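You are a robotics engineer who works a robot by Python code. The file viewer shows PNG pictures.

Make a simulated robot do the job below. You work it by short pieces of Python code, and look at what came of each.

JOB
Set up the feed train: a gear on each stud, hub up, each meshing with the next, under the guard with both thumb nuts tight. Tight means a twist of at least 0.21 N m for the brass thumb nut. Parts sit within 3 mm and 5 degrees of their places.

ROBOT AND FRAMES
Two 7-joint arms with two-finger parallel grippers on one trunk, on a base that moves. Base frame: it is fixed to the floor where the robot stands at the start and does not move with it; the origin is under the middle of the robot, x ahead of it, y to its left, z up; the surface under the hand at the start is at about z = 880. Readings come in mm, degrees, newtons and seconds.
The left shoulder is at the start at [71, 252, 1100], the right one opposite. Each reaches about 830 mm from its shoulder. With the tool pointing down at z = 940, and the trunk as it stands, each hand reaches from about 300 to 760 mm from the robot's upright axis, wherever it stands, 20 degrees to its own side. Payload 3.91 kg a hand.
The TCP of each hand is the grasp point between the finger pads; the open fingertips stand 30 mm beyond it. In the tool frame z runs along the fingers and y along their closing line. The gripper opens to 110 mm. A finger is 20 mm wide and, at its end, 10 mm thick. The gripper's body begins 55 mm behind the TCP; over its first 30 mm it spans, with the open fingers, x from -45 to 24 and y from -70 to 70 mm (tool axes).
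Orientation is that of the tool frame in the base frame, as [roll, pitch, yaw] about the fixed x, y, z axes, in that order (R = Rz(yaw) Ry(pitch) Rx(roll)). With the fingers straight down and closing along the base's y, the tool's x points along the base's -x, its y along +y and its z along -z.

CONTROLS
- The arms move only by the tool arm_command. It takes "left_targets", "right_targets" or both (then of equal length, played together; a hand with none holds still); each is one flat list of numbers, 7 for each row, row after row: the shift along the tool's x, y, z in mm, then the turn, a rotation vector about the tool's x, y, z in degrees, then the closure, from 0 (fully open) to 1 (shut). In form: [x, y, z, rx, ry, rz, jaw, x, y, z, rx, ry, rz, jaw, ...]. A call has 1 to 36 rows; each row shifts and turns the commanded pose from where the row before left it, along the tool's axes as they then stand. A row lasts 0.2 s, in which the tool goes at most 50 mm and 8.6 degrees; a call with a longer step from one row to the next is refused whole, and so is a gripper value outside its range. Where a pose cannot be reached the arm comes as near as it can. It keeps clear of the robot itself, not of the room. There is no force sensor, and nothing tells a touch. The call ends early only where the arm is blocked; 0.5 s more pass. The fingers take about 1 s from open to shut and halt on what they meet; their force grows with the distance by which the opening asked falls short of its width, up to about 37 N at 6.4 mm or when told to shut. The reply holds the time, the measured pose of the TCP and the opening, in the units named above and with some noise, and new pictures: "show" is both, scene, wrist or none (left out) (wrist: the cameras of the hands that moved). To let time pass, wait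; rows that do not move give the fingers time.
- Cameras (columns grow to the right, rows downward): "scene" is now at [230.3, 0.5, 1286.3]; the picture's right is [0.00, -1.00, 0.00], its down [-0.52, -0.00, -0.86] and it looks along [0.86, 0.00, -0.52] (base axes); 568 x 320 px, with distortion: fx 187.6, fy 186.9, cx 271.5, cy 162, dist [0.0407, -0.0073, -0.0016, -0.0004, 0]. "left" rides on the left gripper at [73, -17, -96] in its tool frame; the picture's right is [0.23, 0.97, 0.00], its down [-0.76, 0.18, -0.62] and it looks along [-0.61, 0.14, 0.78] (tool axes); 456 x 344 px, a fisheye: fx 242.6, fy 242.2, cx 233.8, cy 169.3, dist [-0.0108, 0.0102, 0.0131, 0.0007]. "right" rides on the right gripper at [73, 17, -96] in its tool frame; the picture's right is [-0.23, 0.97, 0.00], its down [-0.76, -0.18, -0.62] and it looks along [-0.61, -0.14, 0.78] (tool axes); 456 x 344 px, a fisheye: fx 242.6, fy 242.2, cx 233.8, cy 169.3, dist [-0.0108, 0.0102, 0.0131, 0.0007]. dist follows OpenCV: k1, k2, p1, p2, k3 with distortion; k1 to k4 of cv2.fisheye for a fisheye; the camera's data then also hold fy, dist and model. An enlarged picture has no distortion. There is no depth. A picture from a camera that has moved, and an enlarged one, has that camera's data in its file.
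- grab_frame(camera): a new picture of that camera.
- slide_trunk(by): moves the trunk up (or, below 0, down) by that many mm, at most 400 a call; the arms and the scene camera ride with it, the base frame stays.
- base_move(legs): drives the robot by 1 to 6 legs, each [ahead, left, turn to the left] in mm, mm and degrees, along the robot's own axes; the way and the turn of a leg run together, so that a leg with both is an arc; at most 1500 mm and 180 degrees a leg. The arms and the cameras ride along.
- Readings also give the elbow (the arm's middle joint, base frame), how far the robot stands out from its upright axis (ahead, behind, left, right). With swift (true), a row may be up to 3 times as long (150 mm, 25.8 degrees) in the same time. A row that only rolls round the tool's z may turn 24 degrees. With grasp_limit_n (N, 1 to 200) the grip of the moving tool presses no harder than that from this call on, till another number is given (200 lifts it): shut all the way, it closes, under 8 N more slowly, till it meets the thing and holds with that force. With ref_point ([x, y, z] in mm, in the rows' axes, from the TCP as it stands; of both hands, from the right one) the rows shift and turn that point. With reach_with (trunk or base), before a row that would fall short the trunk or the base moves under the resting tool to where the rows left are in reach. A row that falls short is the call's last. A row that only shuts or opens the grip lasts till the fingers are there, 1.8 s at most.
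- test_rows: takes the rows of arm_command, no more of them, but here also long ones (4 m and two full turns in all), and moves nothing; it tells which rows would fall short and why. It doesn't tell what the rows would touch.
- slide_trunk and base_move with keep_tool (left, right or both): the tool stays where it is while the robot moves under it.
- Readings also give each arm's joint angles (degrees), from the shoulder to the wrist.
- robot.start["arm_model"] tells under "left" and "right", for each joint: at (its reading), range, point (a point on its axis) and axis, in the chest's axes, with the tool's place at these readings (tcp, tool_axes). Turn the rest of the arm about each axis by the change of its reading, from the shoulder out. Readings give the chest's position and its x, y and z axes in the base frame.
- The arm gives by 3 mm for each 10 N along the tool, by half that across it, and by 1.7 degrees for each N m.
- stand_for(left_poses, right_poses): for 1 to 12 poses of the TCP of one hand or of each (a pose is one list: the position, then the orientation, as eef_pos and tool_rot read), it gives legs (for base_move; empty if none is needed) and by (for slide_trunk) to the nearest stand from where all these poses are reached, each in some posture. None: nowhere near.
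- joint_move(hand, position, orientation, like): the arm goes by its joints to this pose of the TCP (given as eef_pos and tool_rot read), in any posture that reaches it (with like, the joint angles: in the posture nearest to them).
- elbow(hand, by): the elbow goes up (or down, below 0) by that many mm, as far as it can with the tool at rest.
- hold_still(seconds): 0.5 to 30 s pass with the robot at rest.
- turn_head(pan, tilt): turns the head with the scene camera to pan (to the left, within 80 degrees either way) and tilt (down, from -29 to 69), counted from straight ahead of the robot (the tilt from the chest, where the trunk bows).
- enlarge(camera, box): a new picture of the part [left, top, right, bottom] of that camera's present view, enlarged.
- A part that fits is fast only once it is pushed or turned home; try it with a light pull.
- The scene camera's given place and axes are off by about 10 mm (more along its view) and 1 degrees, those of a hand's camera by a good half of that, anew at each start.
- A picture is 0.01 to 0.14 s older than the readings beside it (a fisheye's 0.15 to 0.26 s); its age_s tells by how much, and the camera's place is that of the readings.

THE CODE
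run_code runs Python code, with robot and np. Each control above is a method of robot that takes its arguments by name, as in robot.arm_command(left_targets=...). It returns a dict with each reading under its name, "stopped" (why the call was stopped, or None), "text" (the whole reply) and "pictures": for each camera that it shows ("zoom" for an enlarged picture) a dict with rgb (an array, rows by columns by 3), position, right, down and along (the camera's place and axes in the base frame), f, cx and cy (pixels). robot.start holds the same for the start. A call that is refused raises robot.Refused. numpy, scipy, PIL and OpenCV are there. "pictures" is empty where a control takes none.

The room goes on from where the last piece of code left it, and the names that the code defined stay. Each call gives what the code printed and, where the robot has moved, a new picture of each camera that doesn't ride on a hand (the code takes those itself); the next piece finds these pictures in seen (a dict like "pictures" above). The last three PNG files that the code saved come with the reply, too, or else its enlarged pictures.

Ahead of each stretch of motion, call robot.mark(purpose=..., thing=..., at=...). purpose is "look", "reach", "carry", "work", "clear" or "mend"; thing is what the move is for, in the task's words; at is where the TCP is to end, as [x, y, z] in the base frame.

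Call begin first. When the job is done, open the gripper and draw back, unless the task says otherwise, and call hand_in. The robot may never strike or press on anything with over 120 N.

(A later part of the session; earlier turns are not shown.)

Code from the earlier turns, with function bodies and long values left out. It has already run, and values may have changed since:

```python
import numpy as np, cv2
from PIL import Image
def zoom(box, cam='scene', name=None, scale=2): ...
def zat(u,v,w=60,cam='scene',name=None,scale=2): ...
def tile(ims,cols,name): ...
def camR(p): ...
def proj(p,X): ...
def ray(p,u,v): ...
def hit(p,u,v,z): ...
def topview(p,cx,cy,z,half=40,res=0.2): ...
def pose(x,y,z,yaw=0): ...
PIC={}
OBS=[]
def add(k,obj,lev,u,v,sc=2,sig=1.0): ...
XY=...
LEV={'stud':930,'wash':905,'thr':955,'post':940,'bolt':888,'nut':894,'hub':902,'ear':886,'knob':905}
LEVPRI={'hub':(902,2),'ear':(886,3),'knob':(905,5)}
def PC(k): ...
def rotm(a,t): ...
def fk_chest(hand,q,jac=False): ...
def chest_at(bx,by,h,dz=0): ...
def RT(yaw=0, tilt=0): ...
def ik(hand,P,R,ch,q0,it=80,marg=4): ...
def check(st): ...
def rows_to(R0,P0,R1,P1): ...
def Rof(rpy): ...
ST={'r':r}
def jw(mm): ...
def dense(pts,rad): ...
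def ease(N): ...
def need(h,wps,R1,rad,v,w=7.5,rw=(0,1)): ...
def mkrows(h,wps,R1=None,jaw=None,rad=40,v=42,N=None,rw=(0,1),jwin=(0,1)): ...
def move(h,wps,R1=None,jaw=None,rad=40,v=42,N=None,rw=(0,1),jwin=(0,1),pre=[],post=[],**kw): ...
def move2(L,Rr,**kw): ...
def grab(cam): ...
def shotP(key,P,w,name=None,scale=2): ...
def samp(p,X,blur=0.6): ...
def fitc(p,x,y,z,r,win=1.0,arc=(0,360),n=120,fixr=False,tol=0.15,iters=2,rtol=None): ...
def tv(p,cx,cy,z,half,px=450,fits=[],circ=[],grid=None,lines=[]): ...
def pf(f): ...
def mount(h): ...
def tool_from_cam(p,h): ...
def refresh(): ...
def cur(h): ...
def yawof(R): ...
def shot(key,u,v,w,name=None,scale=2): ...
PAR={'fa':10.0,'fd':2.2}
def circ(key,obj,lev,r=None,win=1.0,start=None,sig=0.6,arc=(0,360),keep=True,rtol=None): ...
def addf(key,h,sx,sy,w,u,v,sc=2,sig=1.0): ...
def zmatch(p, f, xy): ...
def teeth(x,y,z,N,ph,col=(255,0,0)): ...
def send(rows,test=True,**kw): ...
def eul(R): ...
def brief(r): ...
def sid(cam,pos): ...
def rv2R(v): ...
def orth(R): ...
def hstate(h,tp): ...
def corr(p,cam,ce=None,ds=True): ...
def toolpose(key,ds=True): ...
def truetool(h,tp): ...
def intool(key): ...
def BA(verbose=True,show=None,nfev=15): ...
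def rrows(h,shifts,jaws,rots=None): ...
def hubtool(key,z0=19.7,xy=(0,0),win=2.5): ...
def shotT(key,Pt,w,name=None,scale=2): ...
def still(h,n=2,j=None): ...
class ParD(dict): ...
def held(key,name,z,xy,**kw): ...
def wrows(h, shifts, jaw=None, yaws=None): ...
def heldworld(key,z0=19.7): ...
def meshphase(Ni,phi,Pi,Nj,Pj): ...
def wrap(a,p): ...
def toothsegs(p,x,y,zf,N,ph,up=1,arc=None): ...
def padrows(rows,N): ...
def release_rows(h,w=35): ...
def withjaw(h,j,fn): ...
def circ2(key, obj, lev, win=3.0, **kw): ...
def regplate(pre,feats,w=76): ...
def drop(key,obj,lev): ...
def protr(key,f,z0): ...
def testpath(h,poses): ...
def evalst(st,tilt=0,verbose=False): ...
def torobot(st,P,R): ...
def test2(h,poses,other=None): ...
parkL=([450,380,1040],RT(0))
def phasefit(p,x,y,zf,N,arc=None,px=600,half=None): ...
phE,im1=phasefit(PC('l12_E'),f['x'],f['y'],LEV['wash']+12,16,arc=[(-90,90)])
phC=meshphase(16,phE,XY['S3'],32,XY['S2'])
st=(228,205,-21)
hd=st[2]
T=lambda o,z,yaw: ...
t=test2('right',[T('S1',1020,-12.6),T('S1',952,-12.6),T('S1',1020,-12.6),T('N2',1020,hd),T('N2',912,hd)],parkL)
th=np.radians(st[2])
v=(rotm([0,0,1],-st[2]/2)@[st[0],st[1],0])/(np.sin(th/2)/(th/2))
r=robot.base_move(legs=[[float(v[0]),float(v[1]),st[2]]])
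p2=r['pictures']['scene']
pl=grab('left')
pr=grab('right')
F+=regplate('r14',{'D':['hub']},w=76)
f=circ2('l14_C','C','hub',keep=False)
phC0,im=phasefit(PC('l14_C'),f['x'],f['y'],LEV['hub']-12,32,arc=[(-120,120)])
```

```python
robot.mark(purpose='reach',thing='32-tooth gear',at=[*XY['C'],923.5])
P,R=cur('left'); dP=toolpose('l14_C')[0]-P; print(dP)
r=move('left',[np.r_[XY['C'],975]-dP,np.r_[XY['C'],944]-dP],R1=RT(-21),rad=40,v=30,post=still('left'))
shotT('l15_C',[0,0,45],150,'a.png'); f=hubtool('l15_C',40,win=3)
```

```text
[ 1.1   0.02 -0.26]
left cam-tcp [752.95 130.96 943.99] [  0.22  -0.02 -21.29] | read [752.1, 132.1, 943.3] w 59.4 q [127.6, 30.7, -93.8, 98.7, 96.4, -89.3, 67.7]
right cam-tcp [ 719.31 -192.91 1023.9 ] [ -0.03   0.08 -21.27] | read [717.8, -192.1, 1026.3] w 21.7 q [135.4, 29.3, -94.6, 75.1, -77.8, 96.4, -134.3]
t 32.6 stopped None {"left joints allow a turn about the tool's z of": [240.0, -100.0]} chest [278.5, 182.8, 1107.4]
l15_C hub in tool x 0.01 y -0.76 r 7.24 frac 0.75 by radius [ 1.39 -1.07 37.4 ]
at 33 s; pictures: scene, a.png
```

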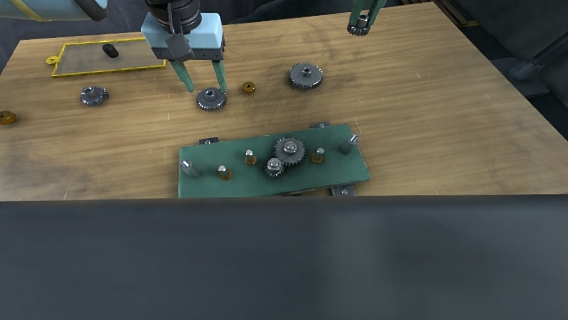

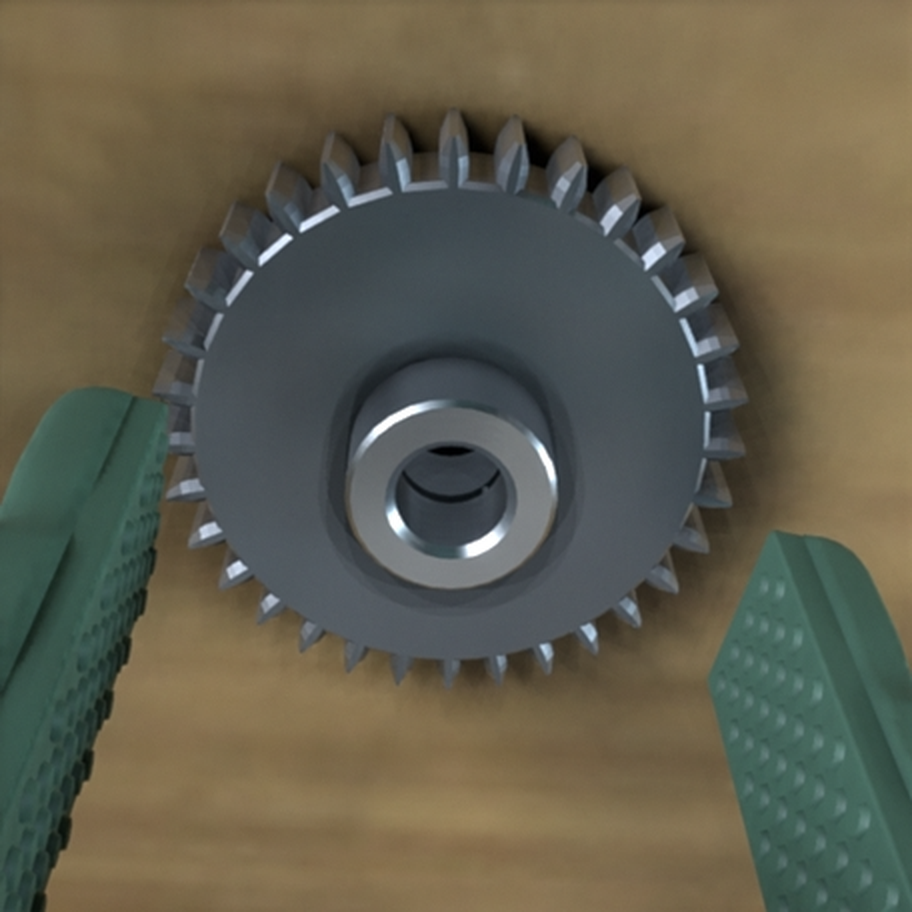

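```python
def geartool(key,N,z0,xy=(0,0),win=2.5):
    q=intool(key); f=fitc(q,xy[0],xy[1],z0,PAR['r_hub'],win=win,rtol=0.4,tol=0.1); rf=PAR['r_face28']+N-28
    g=fitc(q,f['x'],f['y'],z0+12,rf,win=1.0,tol=0.12); c=q['position']
    z1=c[2]+(z0+12-c[2])*rf/g['r']-12; z2=c[2]+(z0-c[2])*PAR['r_hub']/f['r']
    print(key,'hub',pf(f),'face',pf(g),'z by face %.2f by hub %.2f'%(z1,z2)); return f,z1
def attool(key,f,z):
    c=intool(key)['position']; return c+(np.array([f['x'],f['y'],f['z']])-c)*(z-c[2])/(f['z']-c[2])
f,z1=geartool('l15_C',32,40); h_=attool('l15_C',f,(z1+40.1)/2); print(h_)
assert abs(z1-40)<2.5
dz=h_[2]-19.3
r=send({'left':rrows('left',[[h_[0],h_[1],0.25*dz],[0,0,0.4*dz],[0,0,0.25*dz],[0,0,0.1*dz],[0,0,0],[0,0,0]],[58,52,46,42,40,40])})
shotT('l16_C',[0,0,28],150); f,z1=geartool('l16_C',32,19.3)
if abs(f['x'])<2 and abs(f['y'])<2.5 and z1>18.3:
    r=send({'left':rrows('left',[[f['x'],f['y'],0],[0,0,0],[0,0,0]],[32,0,0])})
    shotT('l17_C',[0,0,28],150,'a.png'); f,z1=geartool('l17_C',32,19.3)
```

```text
l15_C hub x 0.00 y -0.74 r 7.25 frac 0.72 face x 0.46 y -0.88 r 29.96 frac 0.82 z by face 38.13 by hub 37.26
[ 0.47 -0.85 39.12]
left cam-tcp [751.82 131.02 924.33] [  0.2   -0.05 -21.13] | read [752.0, 131.6, 924.2] w 40.0 q [125.7, 30.6, -94.6, 99.0, 94.5, -87.8, 68.0]
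right cam-tcp [ 719.33 -192.91 1023.34] [ -0.05   0.13 -21.26] | read [716.7, -192.1, 1024.7] w 21.7 q [135.3, 29.3, -94.6, 75.1, -77.8, 96.4, -134.3]
t 34.4 stopped None {"left joints allow a turn about the tool's z of": [240.0, -100.0]} chest [278.6, 182.7, 1107.5]
l16_C hub x 1.21 y 0.19 r 7.07 frac 0.93 face x 1.46 y 0.05 r 29.53 frac 0.72 z by face 19.45 by hub 19.75
left cam-tcp [749.65 131.05 923.9 ] [  0.22   0.05 -21.25] | read [751.0, 130.5, 923.5] w 22.3 q [125.7, 30.7, -94.6, 99.3, 94.4, -87.8, 68.2]
right cam-tcp [ 719.33 -192.91 1023.34] [ -0.04   0.13 -21.27] | read [716.7, -192.1, 1024.7] w 21.7 q [135.3, 29.3, -94.6, 75.1, -77.8, 96.4, -134.3]
t 35.3 stopped None {"left joints allow a turn about the tool's z of": [240.0, -100.0]} chest [278.6, 182.8, 1107.4]
l17_C hub x 0.26 y -0.04 r 7.06 frac 1.00 face x 0.53 y -0.19 r 29.52 frac 0.66 z by face 19.48 by hub 19.87
at 35 s; pictures: scene, a.png
```

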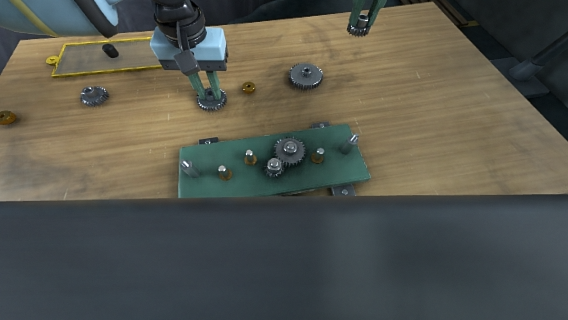

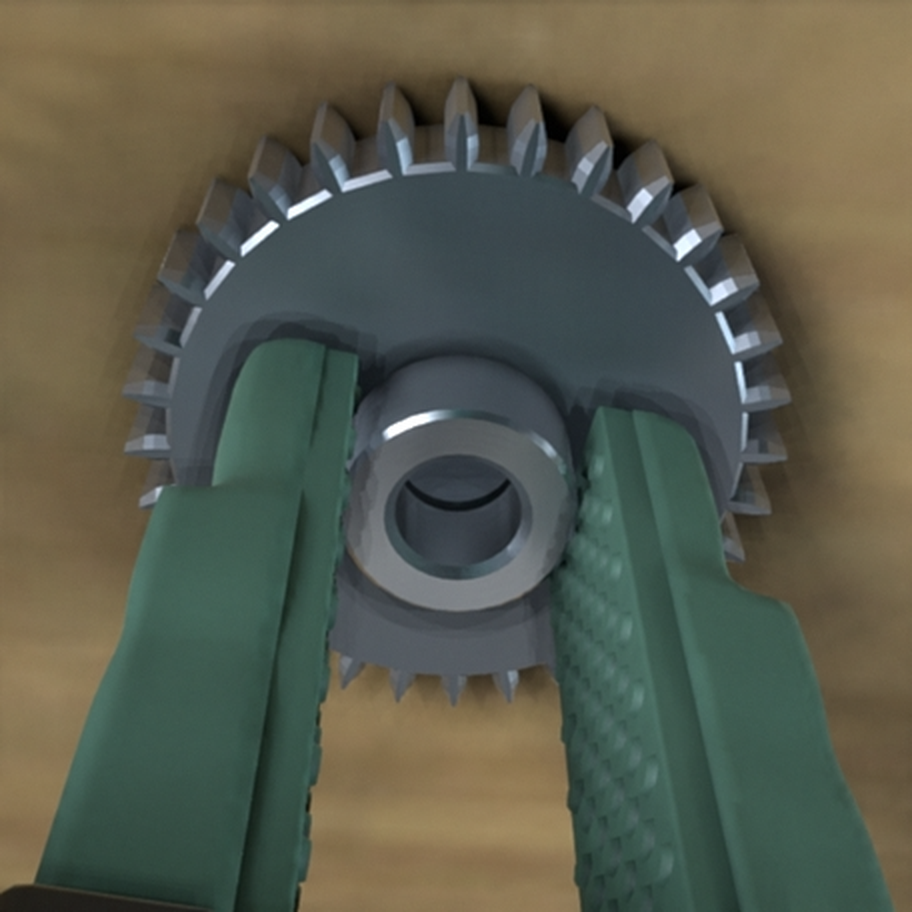

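```python
def heldphase(key,f,z,N,arc=[(-65,65)]):
    P,R=toolpose(key); H=P+R@attool(key,f,z); ph,im=phasefit(PC(key),H[0],H[1],H[2]-12,N,arc=arc); return ph,yawof(R),im
ph,y0,im=heldphase('l17_C',f,19.5,32)
phC=meshphase(16,phE,XY['S3'],32,XY['S2']); yaw=y0+wrap(phC-ph,11.25); yaw=-10+wrap(yaw+10,11.25); print(ph,phC,yaw)
hC=attool('l17_C',f,19.5)
def hovertcp(S,hub,yaw,gap=7): return np.r_[XY[S],LEV['stud']+gap+24]-RT(yaw)@hub
tgt=hovertcp('S2',hC,yaw); P,R=cur('left')
robot.mark(purpose='carry',thing='32-tooth gear to the second stud',at=list(tgt))
r=move('left',[[P[0],P[1],1008],[tgt[0]+15,tgt[1]+2,1008],tgt],R1=RT(yaw),rad=50,post=still('left'))
pl=grab('left'); Image.fromarray(cv2.resize(pl['rgb'],None,fx=2,fy=2)).save('a.png')
shotT('l18_C',[0,0,28],150)
```

```text
N 32 phase 2.11 contrast 2.64 11
2.110245091973494 3.98950411791526 -8.123667759167162
left cam-tcp [558.33 102.69 989.71] [-0.36 -0.09 -8.05] | read [560.7, 103.6, 988.3] w 22.6 q [135.1, 19.4, -88.6, 122.2, 105.3, -87.6, 115.9]
right cam-tcp [ 718.13 -192.23 1024.93] [ -0.08   0.15 -21.05] | read [716.8, -192.1, 1024.6] w 21.7 q [135.3, 29.3, -94.6, 75.1, -77.8, 96.4, -134.3]
t 37.6 stopped None {"left joints allow a turn about the tool's z of": [290.0, -70.0]} chest [278.6, 182.7, 1107.9]
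at 38 s; pictures: scene, a.png
```

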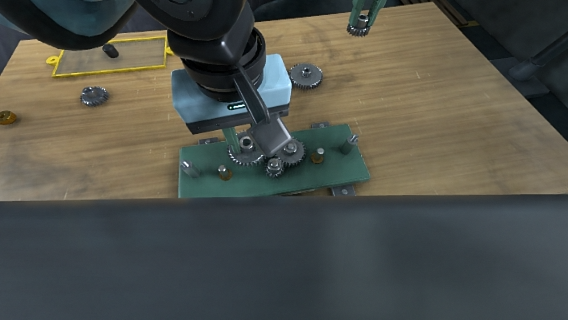

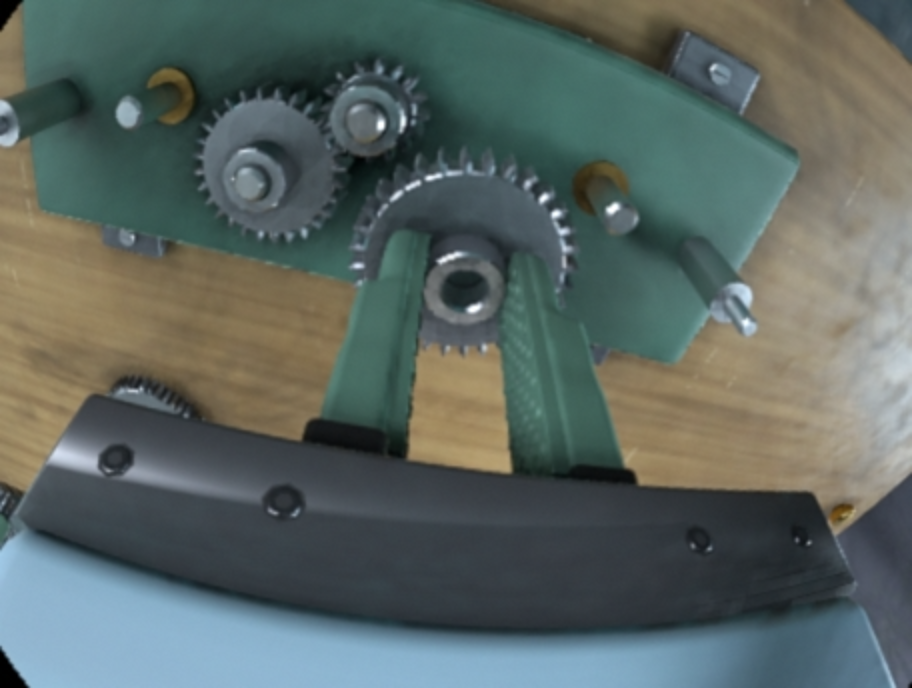

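```python
def hovermeas(pre,key,N,S,feats,z0,nb):
    F=regplate(pre,feats); BA(verbose=False)
    print('resid',[(o,l,np.round(hit(PC(k),u,v,LEV[l])[:2]-XY[o],2)) for k,o,l,u,v,s in OBS if k.startswith(pre+'_')])
    f,z1=geartool(key,N,z0); P,R=toolpose(key); H=P+R@attool(key,f,z0)
    ph,im=phasefit(PC(key),H[0],H[1],H[2]-12,N,arc=[(-65,65)]); ims=[im]; turns=[]
    for Sn,Nn,arc in nb:
        pn,im=phasefit(PC(pre+'_'+Sn),*XY[Sn],LEV['wash']+12,Nn,arc=arc); ims.append(im); turns.append(wrap(meshphase(Nn,pn,XY[Sn],N,XY[S])-ph,360/N))
    off=XY[S]-H[:2]; drop_=H[2]-24-LEV['wash']; print('offset',off,'descent',drop_,'turns',turns,'tool',eul(R))
    tile([f['im'] for f in F],8,'a.png'); tile(ims,3,'b.png'); return off,drop_,turns
off,drp,turns=hovermeas('l18','l18_C',32,'S2',{'S1':['stud','wash'],'S3':['stud'],'S4':['stud'],'S5':['stud','wash'],'PL':['post','thr']},19.5,[('S3',16,[(-100,100)])])
```

```text
l18_S1 S1 stud x 546.05 y 153.06 r 4.49 frac 0.98 d [-1.36  0.41]
l18_S1 S1 wash x 546.12 y 153.02 r 11.07 frac 0.88 d [-1.29  0.36]
l18_S3 S3 stud x 522.12 y 69.31 r 4.51 frac 0.99 d [-1.67  0.07]
l18_S4 S4 stud x 542.74 y 30.15 r 4.54 frac 0.99 d [-1.62 -0.23]
l18_S5 S5 stud x 514.82 y -14.05 r 4.58 frac 1.00 d [-1.89 -0.35]
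l18_S5 S5 wash x 514.89 y -14.00 r 11.12 frac 0.84 d [-1.82 -0.3 ]
l18_PL PL post x 569.37 y 203.60 r 9.08 frac 0.88 d [-1.06  0.69]
l18_PL PL thr x 569.36 y 203.68 r 3.02 frac 0.93 d [-1.07  0.77]
resid [('S1', 'stud', array([-0.03, -0.01])), ('S1', 'wash', array([ 0.06, -0.  ])), ('S3', 'stud', array([-0.02,  0.02])), ('S4', 'stud', array([-0.  , -0.01])), ('S5', 'stud', array([-0.04,  0.01])), ('S5', 'wash', array([ 0.03, -0.02])), ('PL', 'post', array([0.03, 0.01])), ('PL', 'thr', array([-0.02,  0.01]))]
l18_C hub x 0.11 y 0.01 r 7.03 frac 0.94 face x 0.41 y -0.11 r 29.54 frac 0.68 z by face 19.65 by hub 20.50
N 32 phase 4.52 contrast 2.95 11
N 16 phase 19.60 contrast 1.61 9
offset [-0.88 -0.55] descent 35.510029307195964 turns [np.float64(-0.6573958721212589)] tool [-0.37 -0.08 -7.97]
at 38 s; pictures: a.png, b.png
```

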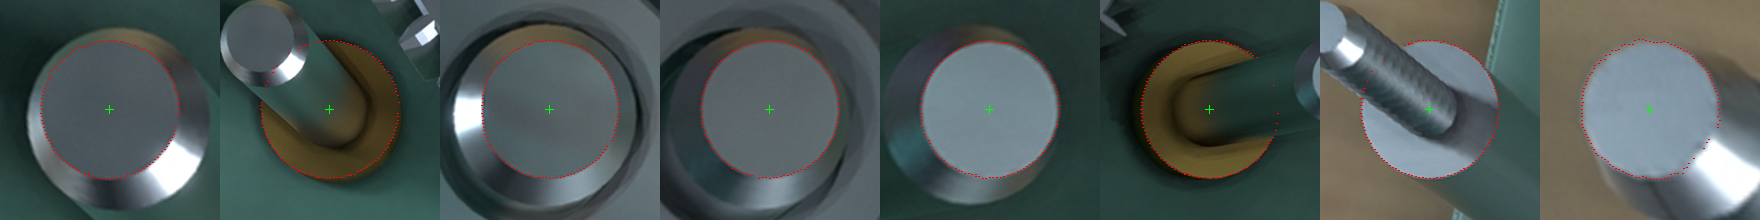

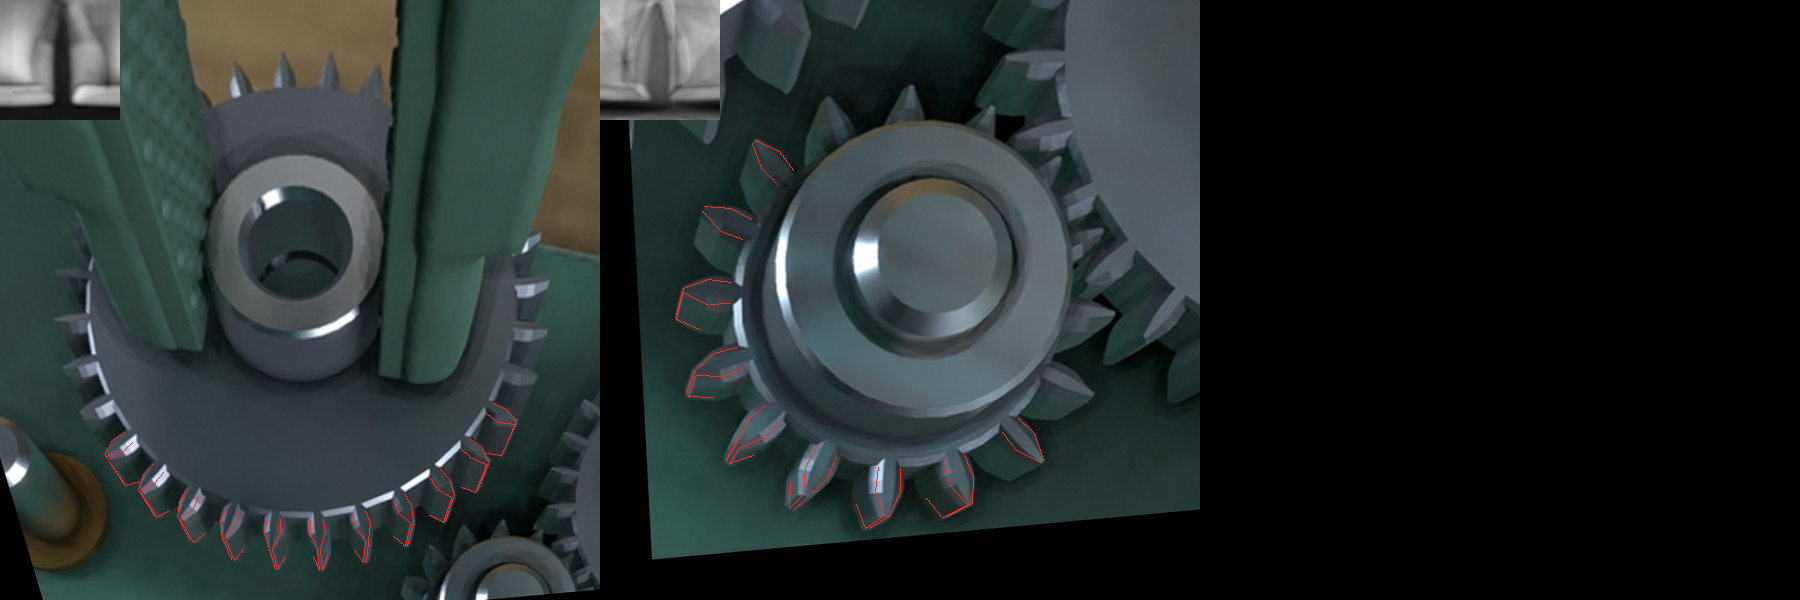

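```python
def insert(h,S,off,drp,turn,key,z0):
    z_=cur(h)[0][2]; gap=drp-(LEV['stud']-LEV['wash']); d1=gap+8.5
    r=send({h:wrows(h,[[off[0],off[1],-2],[0,0,-(gap-3)],[0,0,-3],[0,0,-3.25],[0,0,-3.25],[0,0,0]],yaws=[turn,0,0,0,0,0])})
    dz=z_-cur(h)[0][2]; shotT(key+'a',[0,0,28],150); f=hubtool(key+'a',z0); print('dz',dz,'of',d1)
    if dz<d1-2.2 or r['stopped']: print('NOT IN'); Image.fromarray(PIC[key+'a']['rgb']).save('a.png'); return False
    d2=drp-d1+1.0
    r=send({h:wrows(h,[[0,0,-d2*k] for k in(.2,.2,.2,.2,.13,.07,0,0)])})
    print('total dz',z_-cur(h)[0][2],'of',drp); shotT(key+'b',[0,0,30],190,'a.png'); f=hubtool(key+'b',z0); protr(key+'b',f,z0); return True
robot.mark(purpose='carry',thing='32-tooth gear onto the second stud',at=[*XY['S2'],954])
insert('left','S2',off+[0.2,0],drp,-0.55,'l19_C',19.5)
```

```text
left cam-tcp [558.98 102.55 973.42] [-0.27  0.16 -8.48] | read [559.4, 102.3, 973.0] w 22.6 q [133.4, 19.2, -90.0, 122.7, 103.1, -86.6, 115.8]
right cam-tcp [ 717.85 -192.05 1025.15] [ -0.09   0.14 -21.06] | read [716.5, -192.1, 1024.8] w 21.7 q [135.3, 29.3, -94.6, 75.1, -77.8, 96.4, -134.3]
t 39.2 stopped None {"left joints allow a turn about the tool's z of": [290.0, -70.0]} chest [278.3, 182.9, 1107.9]
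l19_Ca hub in tool x 0.04 y 0.01 r 7.02 frac 0.93 by radius [-0.69  0.18 20.66]
dz 16.289864182058636 of 15.9079701299936
left cam-tcp [558.16 101.57 954.02] [-0.33 -0.02 -8.58] | read [559.2, 100.6, 953.2] w 22.6 q [131.6, 19.0, -91.8, 123.4, 100.2, -85.4, 116.4]
right cam-tcp [ 717.67 -191.95 1025.17] [ -0.08   0.12 -21.05] | read [716.4, -191.9, 1024.9] w 21.7 q [135.3, 29.3, -94.6, 75.1, -77.8, 96.4, -134.3]
t 40.9 stopped None {"left joints allow a turn about the tool's z of": [290.0, -70.0]} chest [278.2, 183.0, 1107.9]
total dz 35.686066599402466 of 35.510029307195964
l19_Cb hub in tool x 0.05 y -0.04 r 7.01 frac 0.87 by radius [-0.87  0.18 20.97]
stud proud by 3.50 4.621428153912687 0.022330399379090256
at 41 s; pictures: scene, a.png
```

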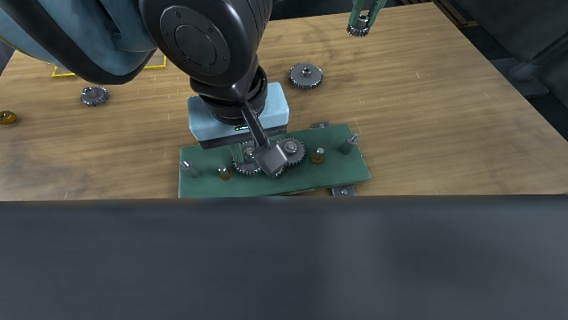

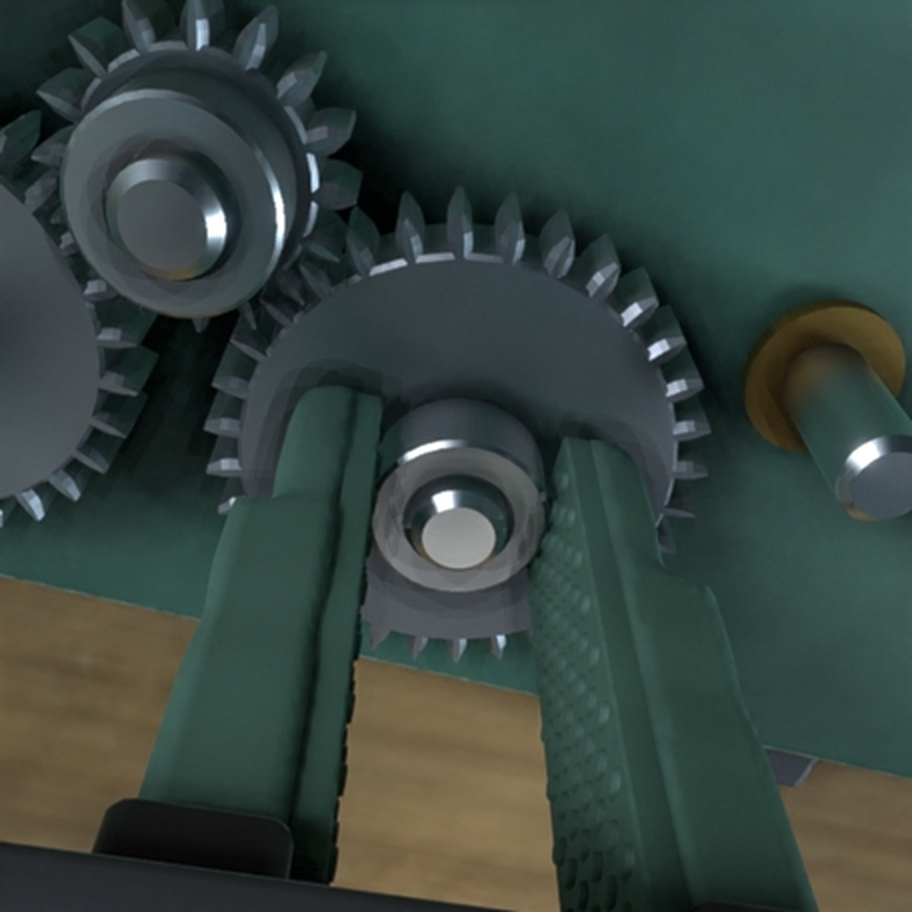

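```python
robot.mark(purpose='clear',thing='32-tooth gear',at=[*XY['S2'],954])
r=send({'left':release_rows('left')})
shotT('r20_F',[0,0,28],130); fF,z1=geartool('r20_F',20,19.2); ph,y0,im=heldphase('r20_F',fF,19.2,20,[(-60,60)]); hF=attool('r20_F',fF,19.2)
wantF=meshphase(32,3.95,XY['S2'],20,XY['S1']); yaw=-12+wrap(y0+wantF-ph+12,18); print(yaw)
Pl,Rl=cur('left'); P,R=cur('right'); tgt=hovertcp('S1',hF,yaw)
rl_=mkrows('left',[[Pl[0],Pl[1],1015],[*XY['B'],1015],[*XY['B'],944]],R1=RT(-21),jaw=jw(60),rad=[25,45],jwin=(0.15,0.7),rw=(0.15,0.9))
rr_=still('right',3)+mkrows('right',[[tgt[0]+8,tgt[1]-18,1018],tgt],R1=RT(yaw),rad=45)
N=max(len(rr_),len(rl_))+2; print(len(rr_),len(rl_))
robot.mark(purpose='carry',thing='20-tooth gear to the first stud (left hand goes on to the 24-tooth gear)',at=list(tgt))
r=send({'left':padrows(rl_,N),'right':padrows(rr_,N)})
if r:
    pl=grab('left'); pr=grab('right')
    tile([cv2.resize(pl['rgb'],None,fx=2,fy=2),cv2.resize(pr['rgb'],None,fx=2,fy=2)],2,'a.png')
```

```text
left cam-tcp [559.02 103.72 952.9 ] [-0.32  0.   -8.41] | read [559.7, 101.4, 952.0] w 35.4 q [131.4, 19.0, -92.0, 123.3, 99.9, -85.4, 116.4]
right cam-tcp [ 717.93 -192.14 1025.04] [ -0.08   0.15 -21.06] | read [716.6, -192.1, 1024.7] w 21.7 q [135.3, 29.3, -94.6, 75.1, -77.8, 96.4, -134.3]
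t 41.6 stopped None {"left joints allow a turn about the tool's z of": [290.0, -70.0]} chest [278.5, 182.8, 1107.9]
r20_F hub x 0.45 y 0.14 r 7.11 frac 0.94 face x 0.09 y 0.12 r 17.36 frac 0.62 z by face 20.68 by hub 19.00
N 20 phase 9.52 contrast 2.52 6
-12.455207547259157
15 15
left cam-tcp [852.07 370.12 944.5 ] [  0.02   0.08 -20.75] | read [853.5, 369.5, 944.0] w 60.2 q [124.6, 62.1, -90.8, 96.6, 92.7, -93.2, 34.9]
right cam-tcp [548.14 153.82 988.17] [  0.05  -0.14 -12.68] | read [547.3, 151.9, 987.5] w 21.7 q [138.4, 1.3, -90.7, 111.4, -72.8, 83.1, -79.7]
t 45.1 stopped None {"left joints allow a turn about the tool's z of": [200.0, -130.0], "right joints allow a turn about the tool's z of": [140.0, -90.0]} chest [277.9, 182.3, 1110.4]
at 45 s; pictures: scene, a.png
```

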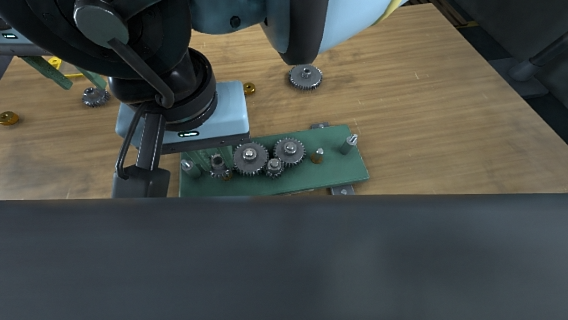

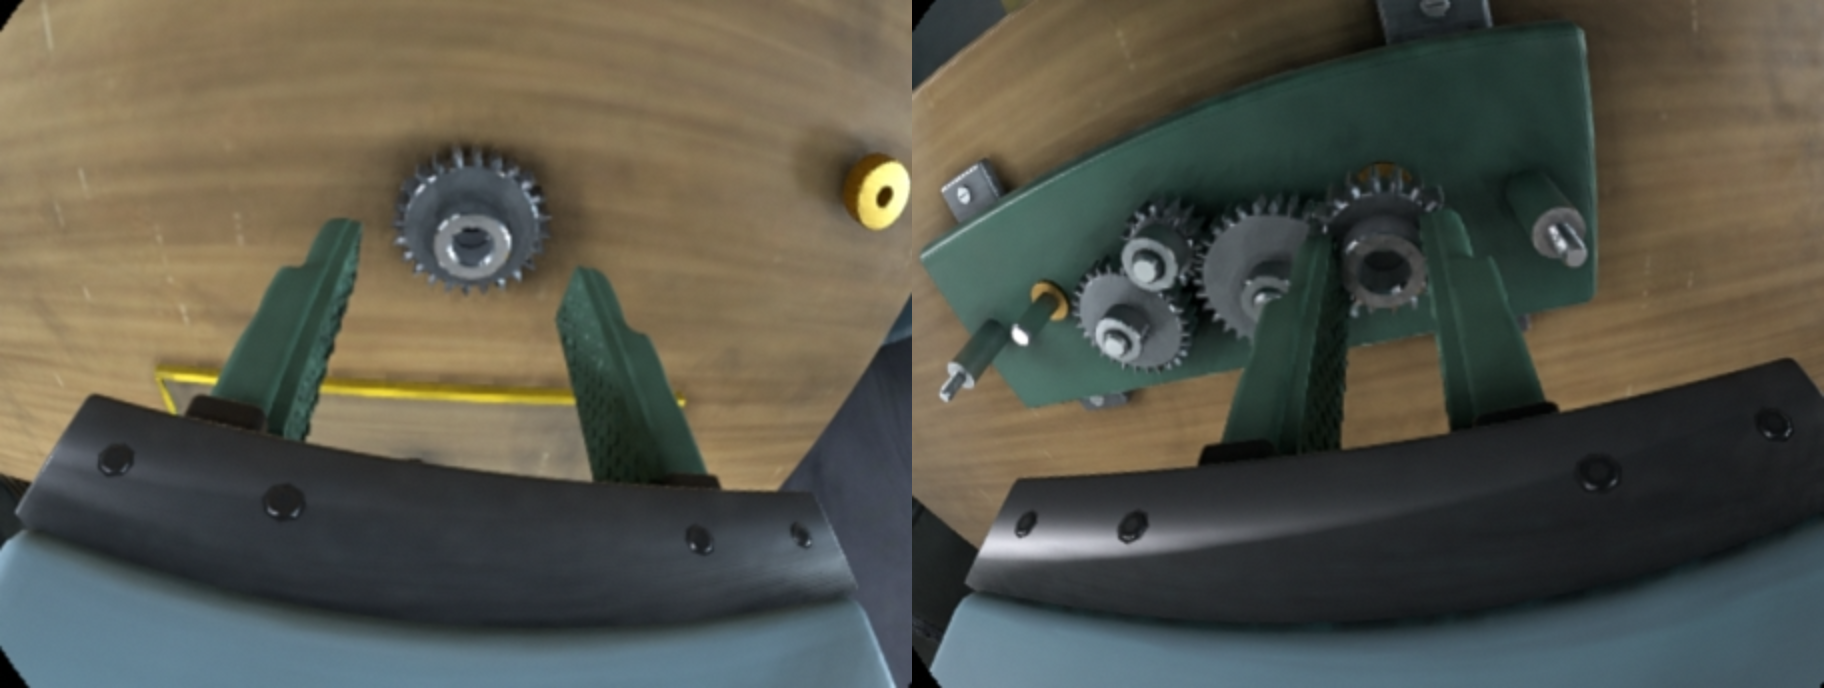

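```python
shotT('r21_F',[0,0,28],130); shotP('r21_S2',[*XY['S2'],921],110)
off,drp,turns=hovermeas('r21','r21_F',20,'S1',{'S3':['stud'],'S4':['stud'],'S5':['wash'],'PL':['post','thr'],'PR':['post']},19.2,[('S2',32,[(-100,25)])])
shotT('l21_B',[0,0,45],150); fB,zB=geartool('l21_B',24,40,xy=(0,3),win=3)
shotP('l21_N1',[*XY['N1'],888],60,'c.png');
```

```text
r21_S3 S3 stud x 524.35 y 70.91 r 4.52 frac 1.00 d [0.76 1.59]
r21_S4 S4 stud x 544.85 y 32.12 r 4.52 frac 0.99 d [0.69 1.68]
r21_S5 S5 wash x 517.33 y -11.86 r 11.08 frac 0.82 d [0.82 1.78]
r21_PL PL post x 571.27 y 204.48 r 9.03 frac 0.90 d [1.02 1.44]
r21_PL PL thr x 571.25 y 204.45 r 3.00 frac 0.97 d [1.   1.41]
r21_PR PR post x 512.16 y -68.63 r 9.12 frac 0.98 d [0.78 2.17]
resid [('S3', 'stud', array([-0.03,  0.05])), ('S4', 'stud', array([-0.04,  0.03])), ('S5', 'wash', array([ 0.03, -0.06])), ('PL', 'post', array([0.03, 0.  ])), ('PL', 'thr', array([0.01, 0.  ])), ('PR', 'post', array([ 0.04, -0.03]))]
r21_F hub x 0.40 y 0.14 r 7.10 frac 0.96 face x 0.34 y 0.13 r 17.13 frac 0.62 z by face 22.39 by hub 19.22
N 20 phase 0.41 contrast 2.14 7
N 32 phase 4.73 contrast 1.93 11
offset [0.25 0.05] descent 34.78404003375431 turns [np.float64(-1.6044509638993354)] tool [ -0.04  -0.13 -12.68]
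l21_B hub x 3.04 y 1.61 r 7.09 frac 0.88 face x 3.37 y 1.55 r 21.73 frac 0.79 z by face 39.05 by hub 40.23
at 45 s; pictures: a.png, b.png, c.png
```

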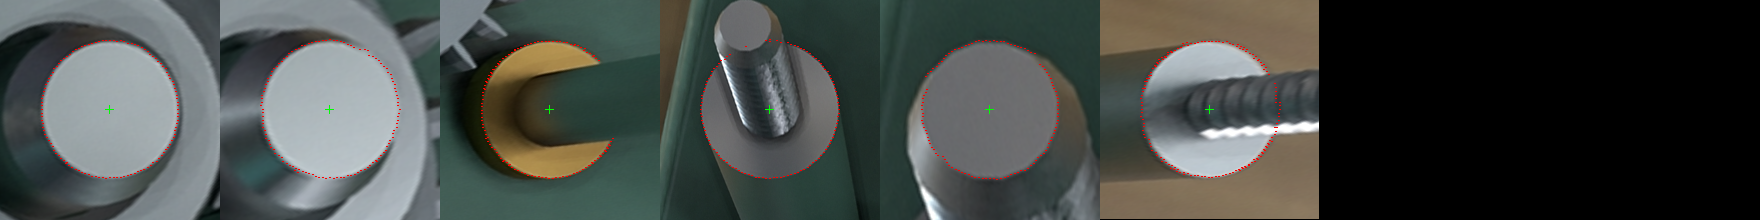

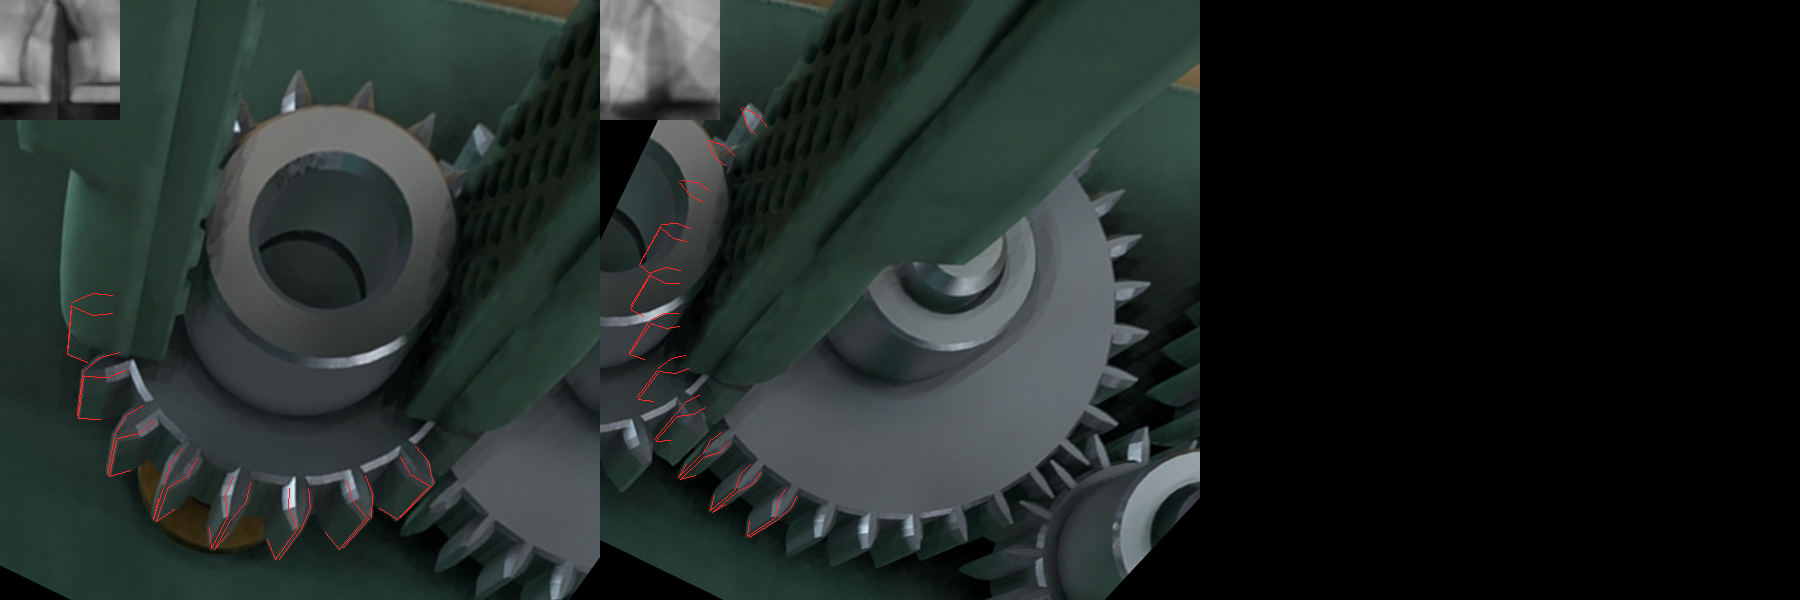

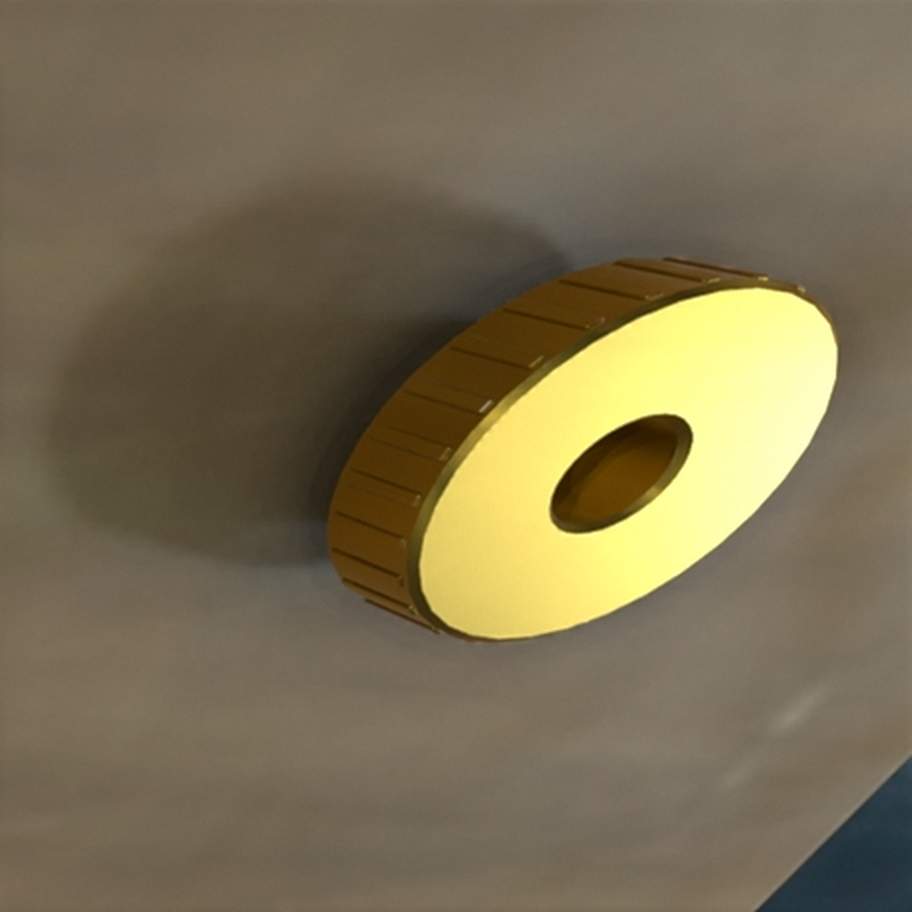

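```python
pn,im=phasefit(PC('r21_S2'),*XY['S2'],LEV['wash']+12,32,arc=[(0,70),(100,160)])
turn=wrap(meshphase(32,pn,XY['S2'],20,XY['S1'])-0.41,18); print(turn); assert abs(turn+1.2)<1.2
hB=attool('l21_B',fB,39.6); dzB=hB[2]-19.4
h='right'; z_=cur(h)[0][2]; gap=drp-(LEV['stud']-LEV['wash']); d1=gap+8.5
robot.mark(purpose='carry',thing='20-tooth gear onto the first stud (left hand reaches the 24-tooth gear)',at=[*XY['S1'],954])
r=send({h:wrows(h,[[off[0],off[1],-2],[0,0,-(gap-3)],[0,0,-3],[0,0,-3.25],[0,0,-3.25],[0,0,0]],yaws=[turn,0,0,0,0,0]),
 'left':rrows('left',[[hB[0]*.7,hB[1]*.7,0.25*dzB],[hB[0]*.3,hB[1]*.3,0.4*dzB],[0,0,0.25*dzB],[0,0,0.1*dzB],[0,0,0],[0,0,0]],[58,52,46,42,40,40])})
print('dz',z_-cur(h)[0][2],'of',d1)
shotT('r22_F',[0,0,28],150,'a.png'); hubtool('r22_F',19.2)
shotT('l22_B',[0,0,28],150,'b.png'); fB,zB=geartool('l22_B',24,19.3)
```

```text
N 32 phase 3.95 contrast 3.48 11
-0.34180732060733376
left cam-tcp [849.55 374.4  923.34] [ -0.17   0.09 -21.31] | read [850.5, 373.2, 923.6] w 39.7 q [122.4, 63.1, -91.2, 97.6, 91.4, -91.0, 34.4]
right cam-tcp [548.32 152.27 973.1 ] [ -0.13  -0.05 -12.67] | read [547.3, 153.9, 973.9] w 21.7 q [137.1, 1.0, -92.2, 112.0, -74.7, 82.0, -79.1]
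t 46.9 stopped None {"left joints allow a turn about the tool's z of": [200.0, -130.0], "right joints allow a turn about the tool's z of": [150.0, -90.0]} chest [278.0, 182.3, 1110.3]
dz 15.072592021062633 of 15.173780885443989
r22_F hub in tool x 0.42 y 0.17 r 7.08 frac 0.88 by radius [ 0.27  0.13 19.46]
l22_B hub x -0.06 y -1.50 r 7.03 frac 1.00 face x 0.23 y -1.53 r 21.54 frac 0.81 z by face 19.58 by hub 20.42
at 47 s; pictures: scene, a.png, b.png
```

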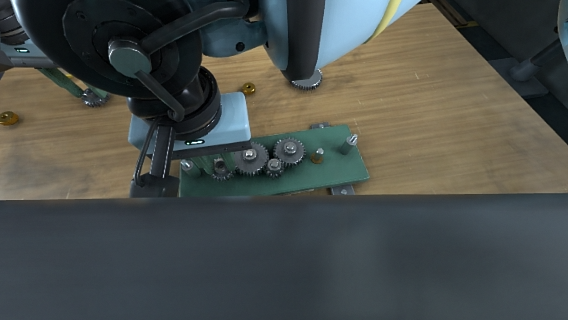

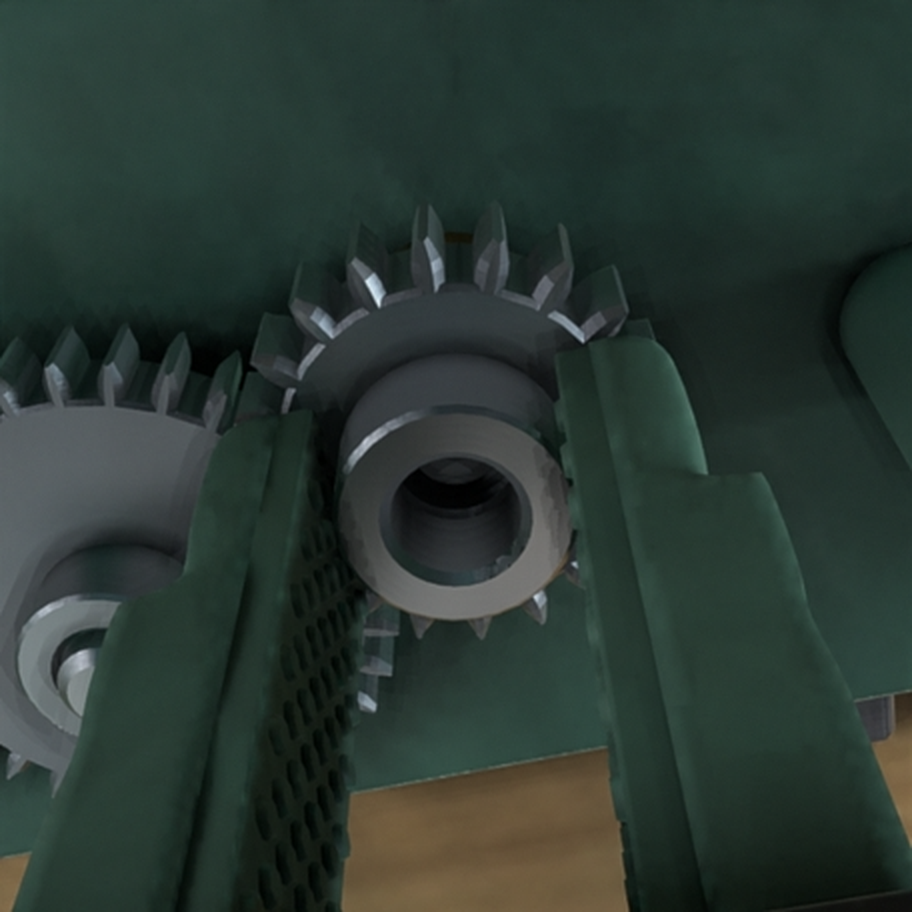

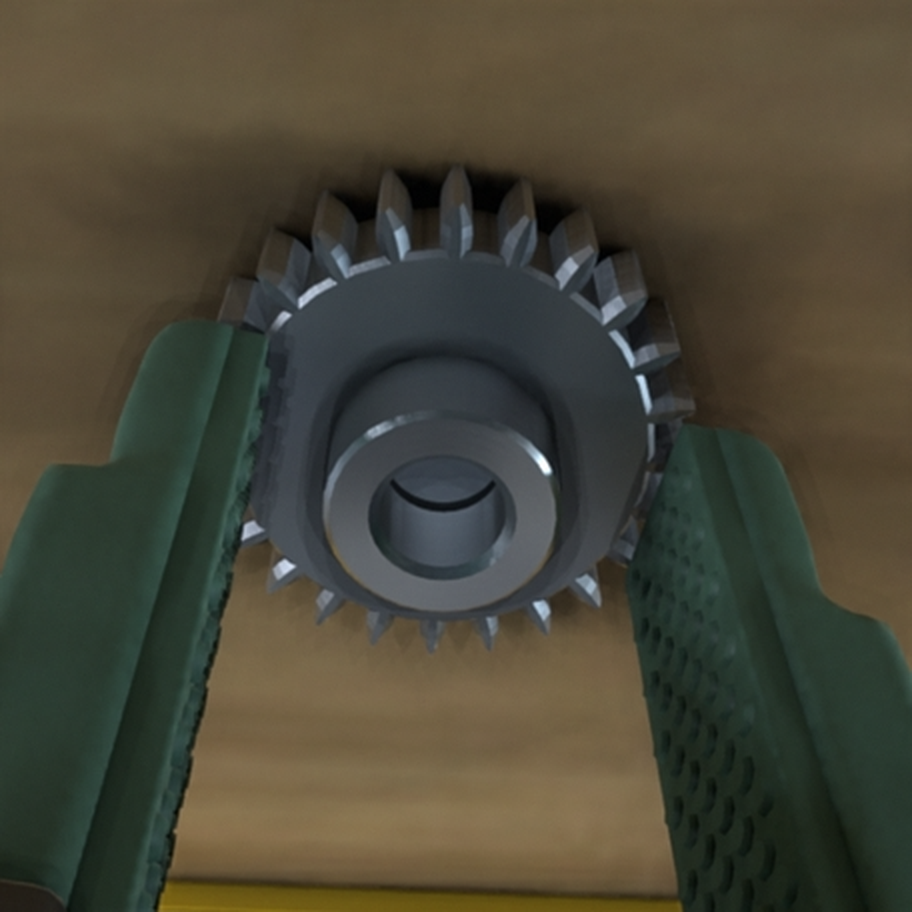

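```python
d2=drp-d1+1.0
r=send({'right':wrows('right',[[0,0,-d2*k] for k in(.2,.2,.2,.2,.13,.07,0,0)]),
        'left':rrows('left',[[0,-1.4,0]]+[[0,0,0]]*7,[40,34,26,10,0,0,0,0])})
print('total dz',z_-cur('right')[0][2],'of',drp); shotT('r23_F',[0,0,30],190,'a.png'); f=hubtool('r23_F',19.2); protr('r23_F',f,19.2)
shotT('l23_B',[0,0,28],150,'b.png'); fB,zB=geartool('l23_B',24,19.5)
ph,y0,im=heldphase('l23_B',fB,19.6,24); hB=attool('l23_B',fB,19.6)
shotP('s23_S4',[*XY['S4'],921],55); f=circ2('s23_S4','S4','stud',keep=False); phA,im2=phasefit(PC('s23_S4'),f['x'],f['y'],LEV['wash']+12,28,arc=[(10,180),(-180,-120)])
wantB=meshphase(28,phA,XY['S4'],24,XY['S5']); print(wantB,y0+wrap(wantB-ph,15))
tile([im,im2],2,'c.png')
```

```text
left cam-tcp [849.88 372.43 925.16] [ -0.15   0.08 -21.3 ] | read [850.0, 373.5, 924.0] w 21.9 q [122.3, 62.9, -91.1, 97.7, 91.5, -91.0, 34.7]
right cam-tcp [547.88 151.71 953.43] [ -0.03  -0.17 -12.65] | read [547.5, 152.0, 954.3] w 21.7 q [135.4, 0.7, -94.2, 112.7, -77.3, 80.5, -78.3]
t 48.6 stopped None {"left joints allow a turn about the tool's z of": [200.0, -130.0], "right joints allow a turn about the tool's z of": [180.0, -90.0]} chest [278.1, 182.2, 1110.4]
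total dz 34.737943498771415 of 34.78404003375431
r23_F hub in tool x 0.47 y 0.12 r 7.04 frac 0.74 by radius [-0.1   0.   20.18]
stud proud by 4.29 4.551747744406374 0.04477194324167278
l23_B hub x -0.98 y -0.03 r 7.05 frac 1.00 face x -1.13 y -0.25 r 21.13 frac 0.62 z by face 22.12 by hub 20.29
N 24 phase 3.19 contrast 2.06 9
s23_S4 S4 stud x 544.27 y 30.37 r 4.50 frac 0.98 d [-0.02 -0.21]
N 28 phase 0.47 contrast 4.48 18
12.396568622047539 -27.092799421270257
at 49 s; pictures: scene, a.png, b.png, c.png
```

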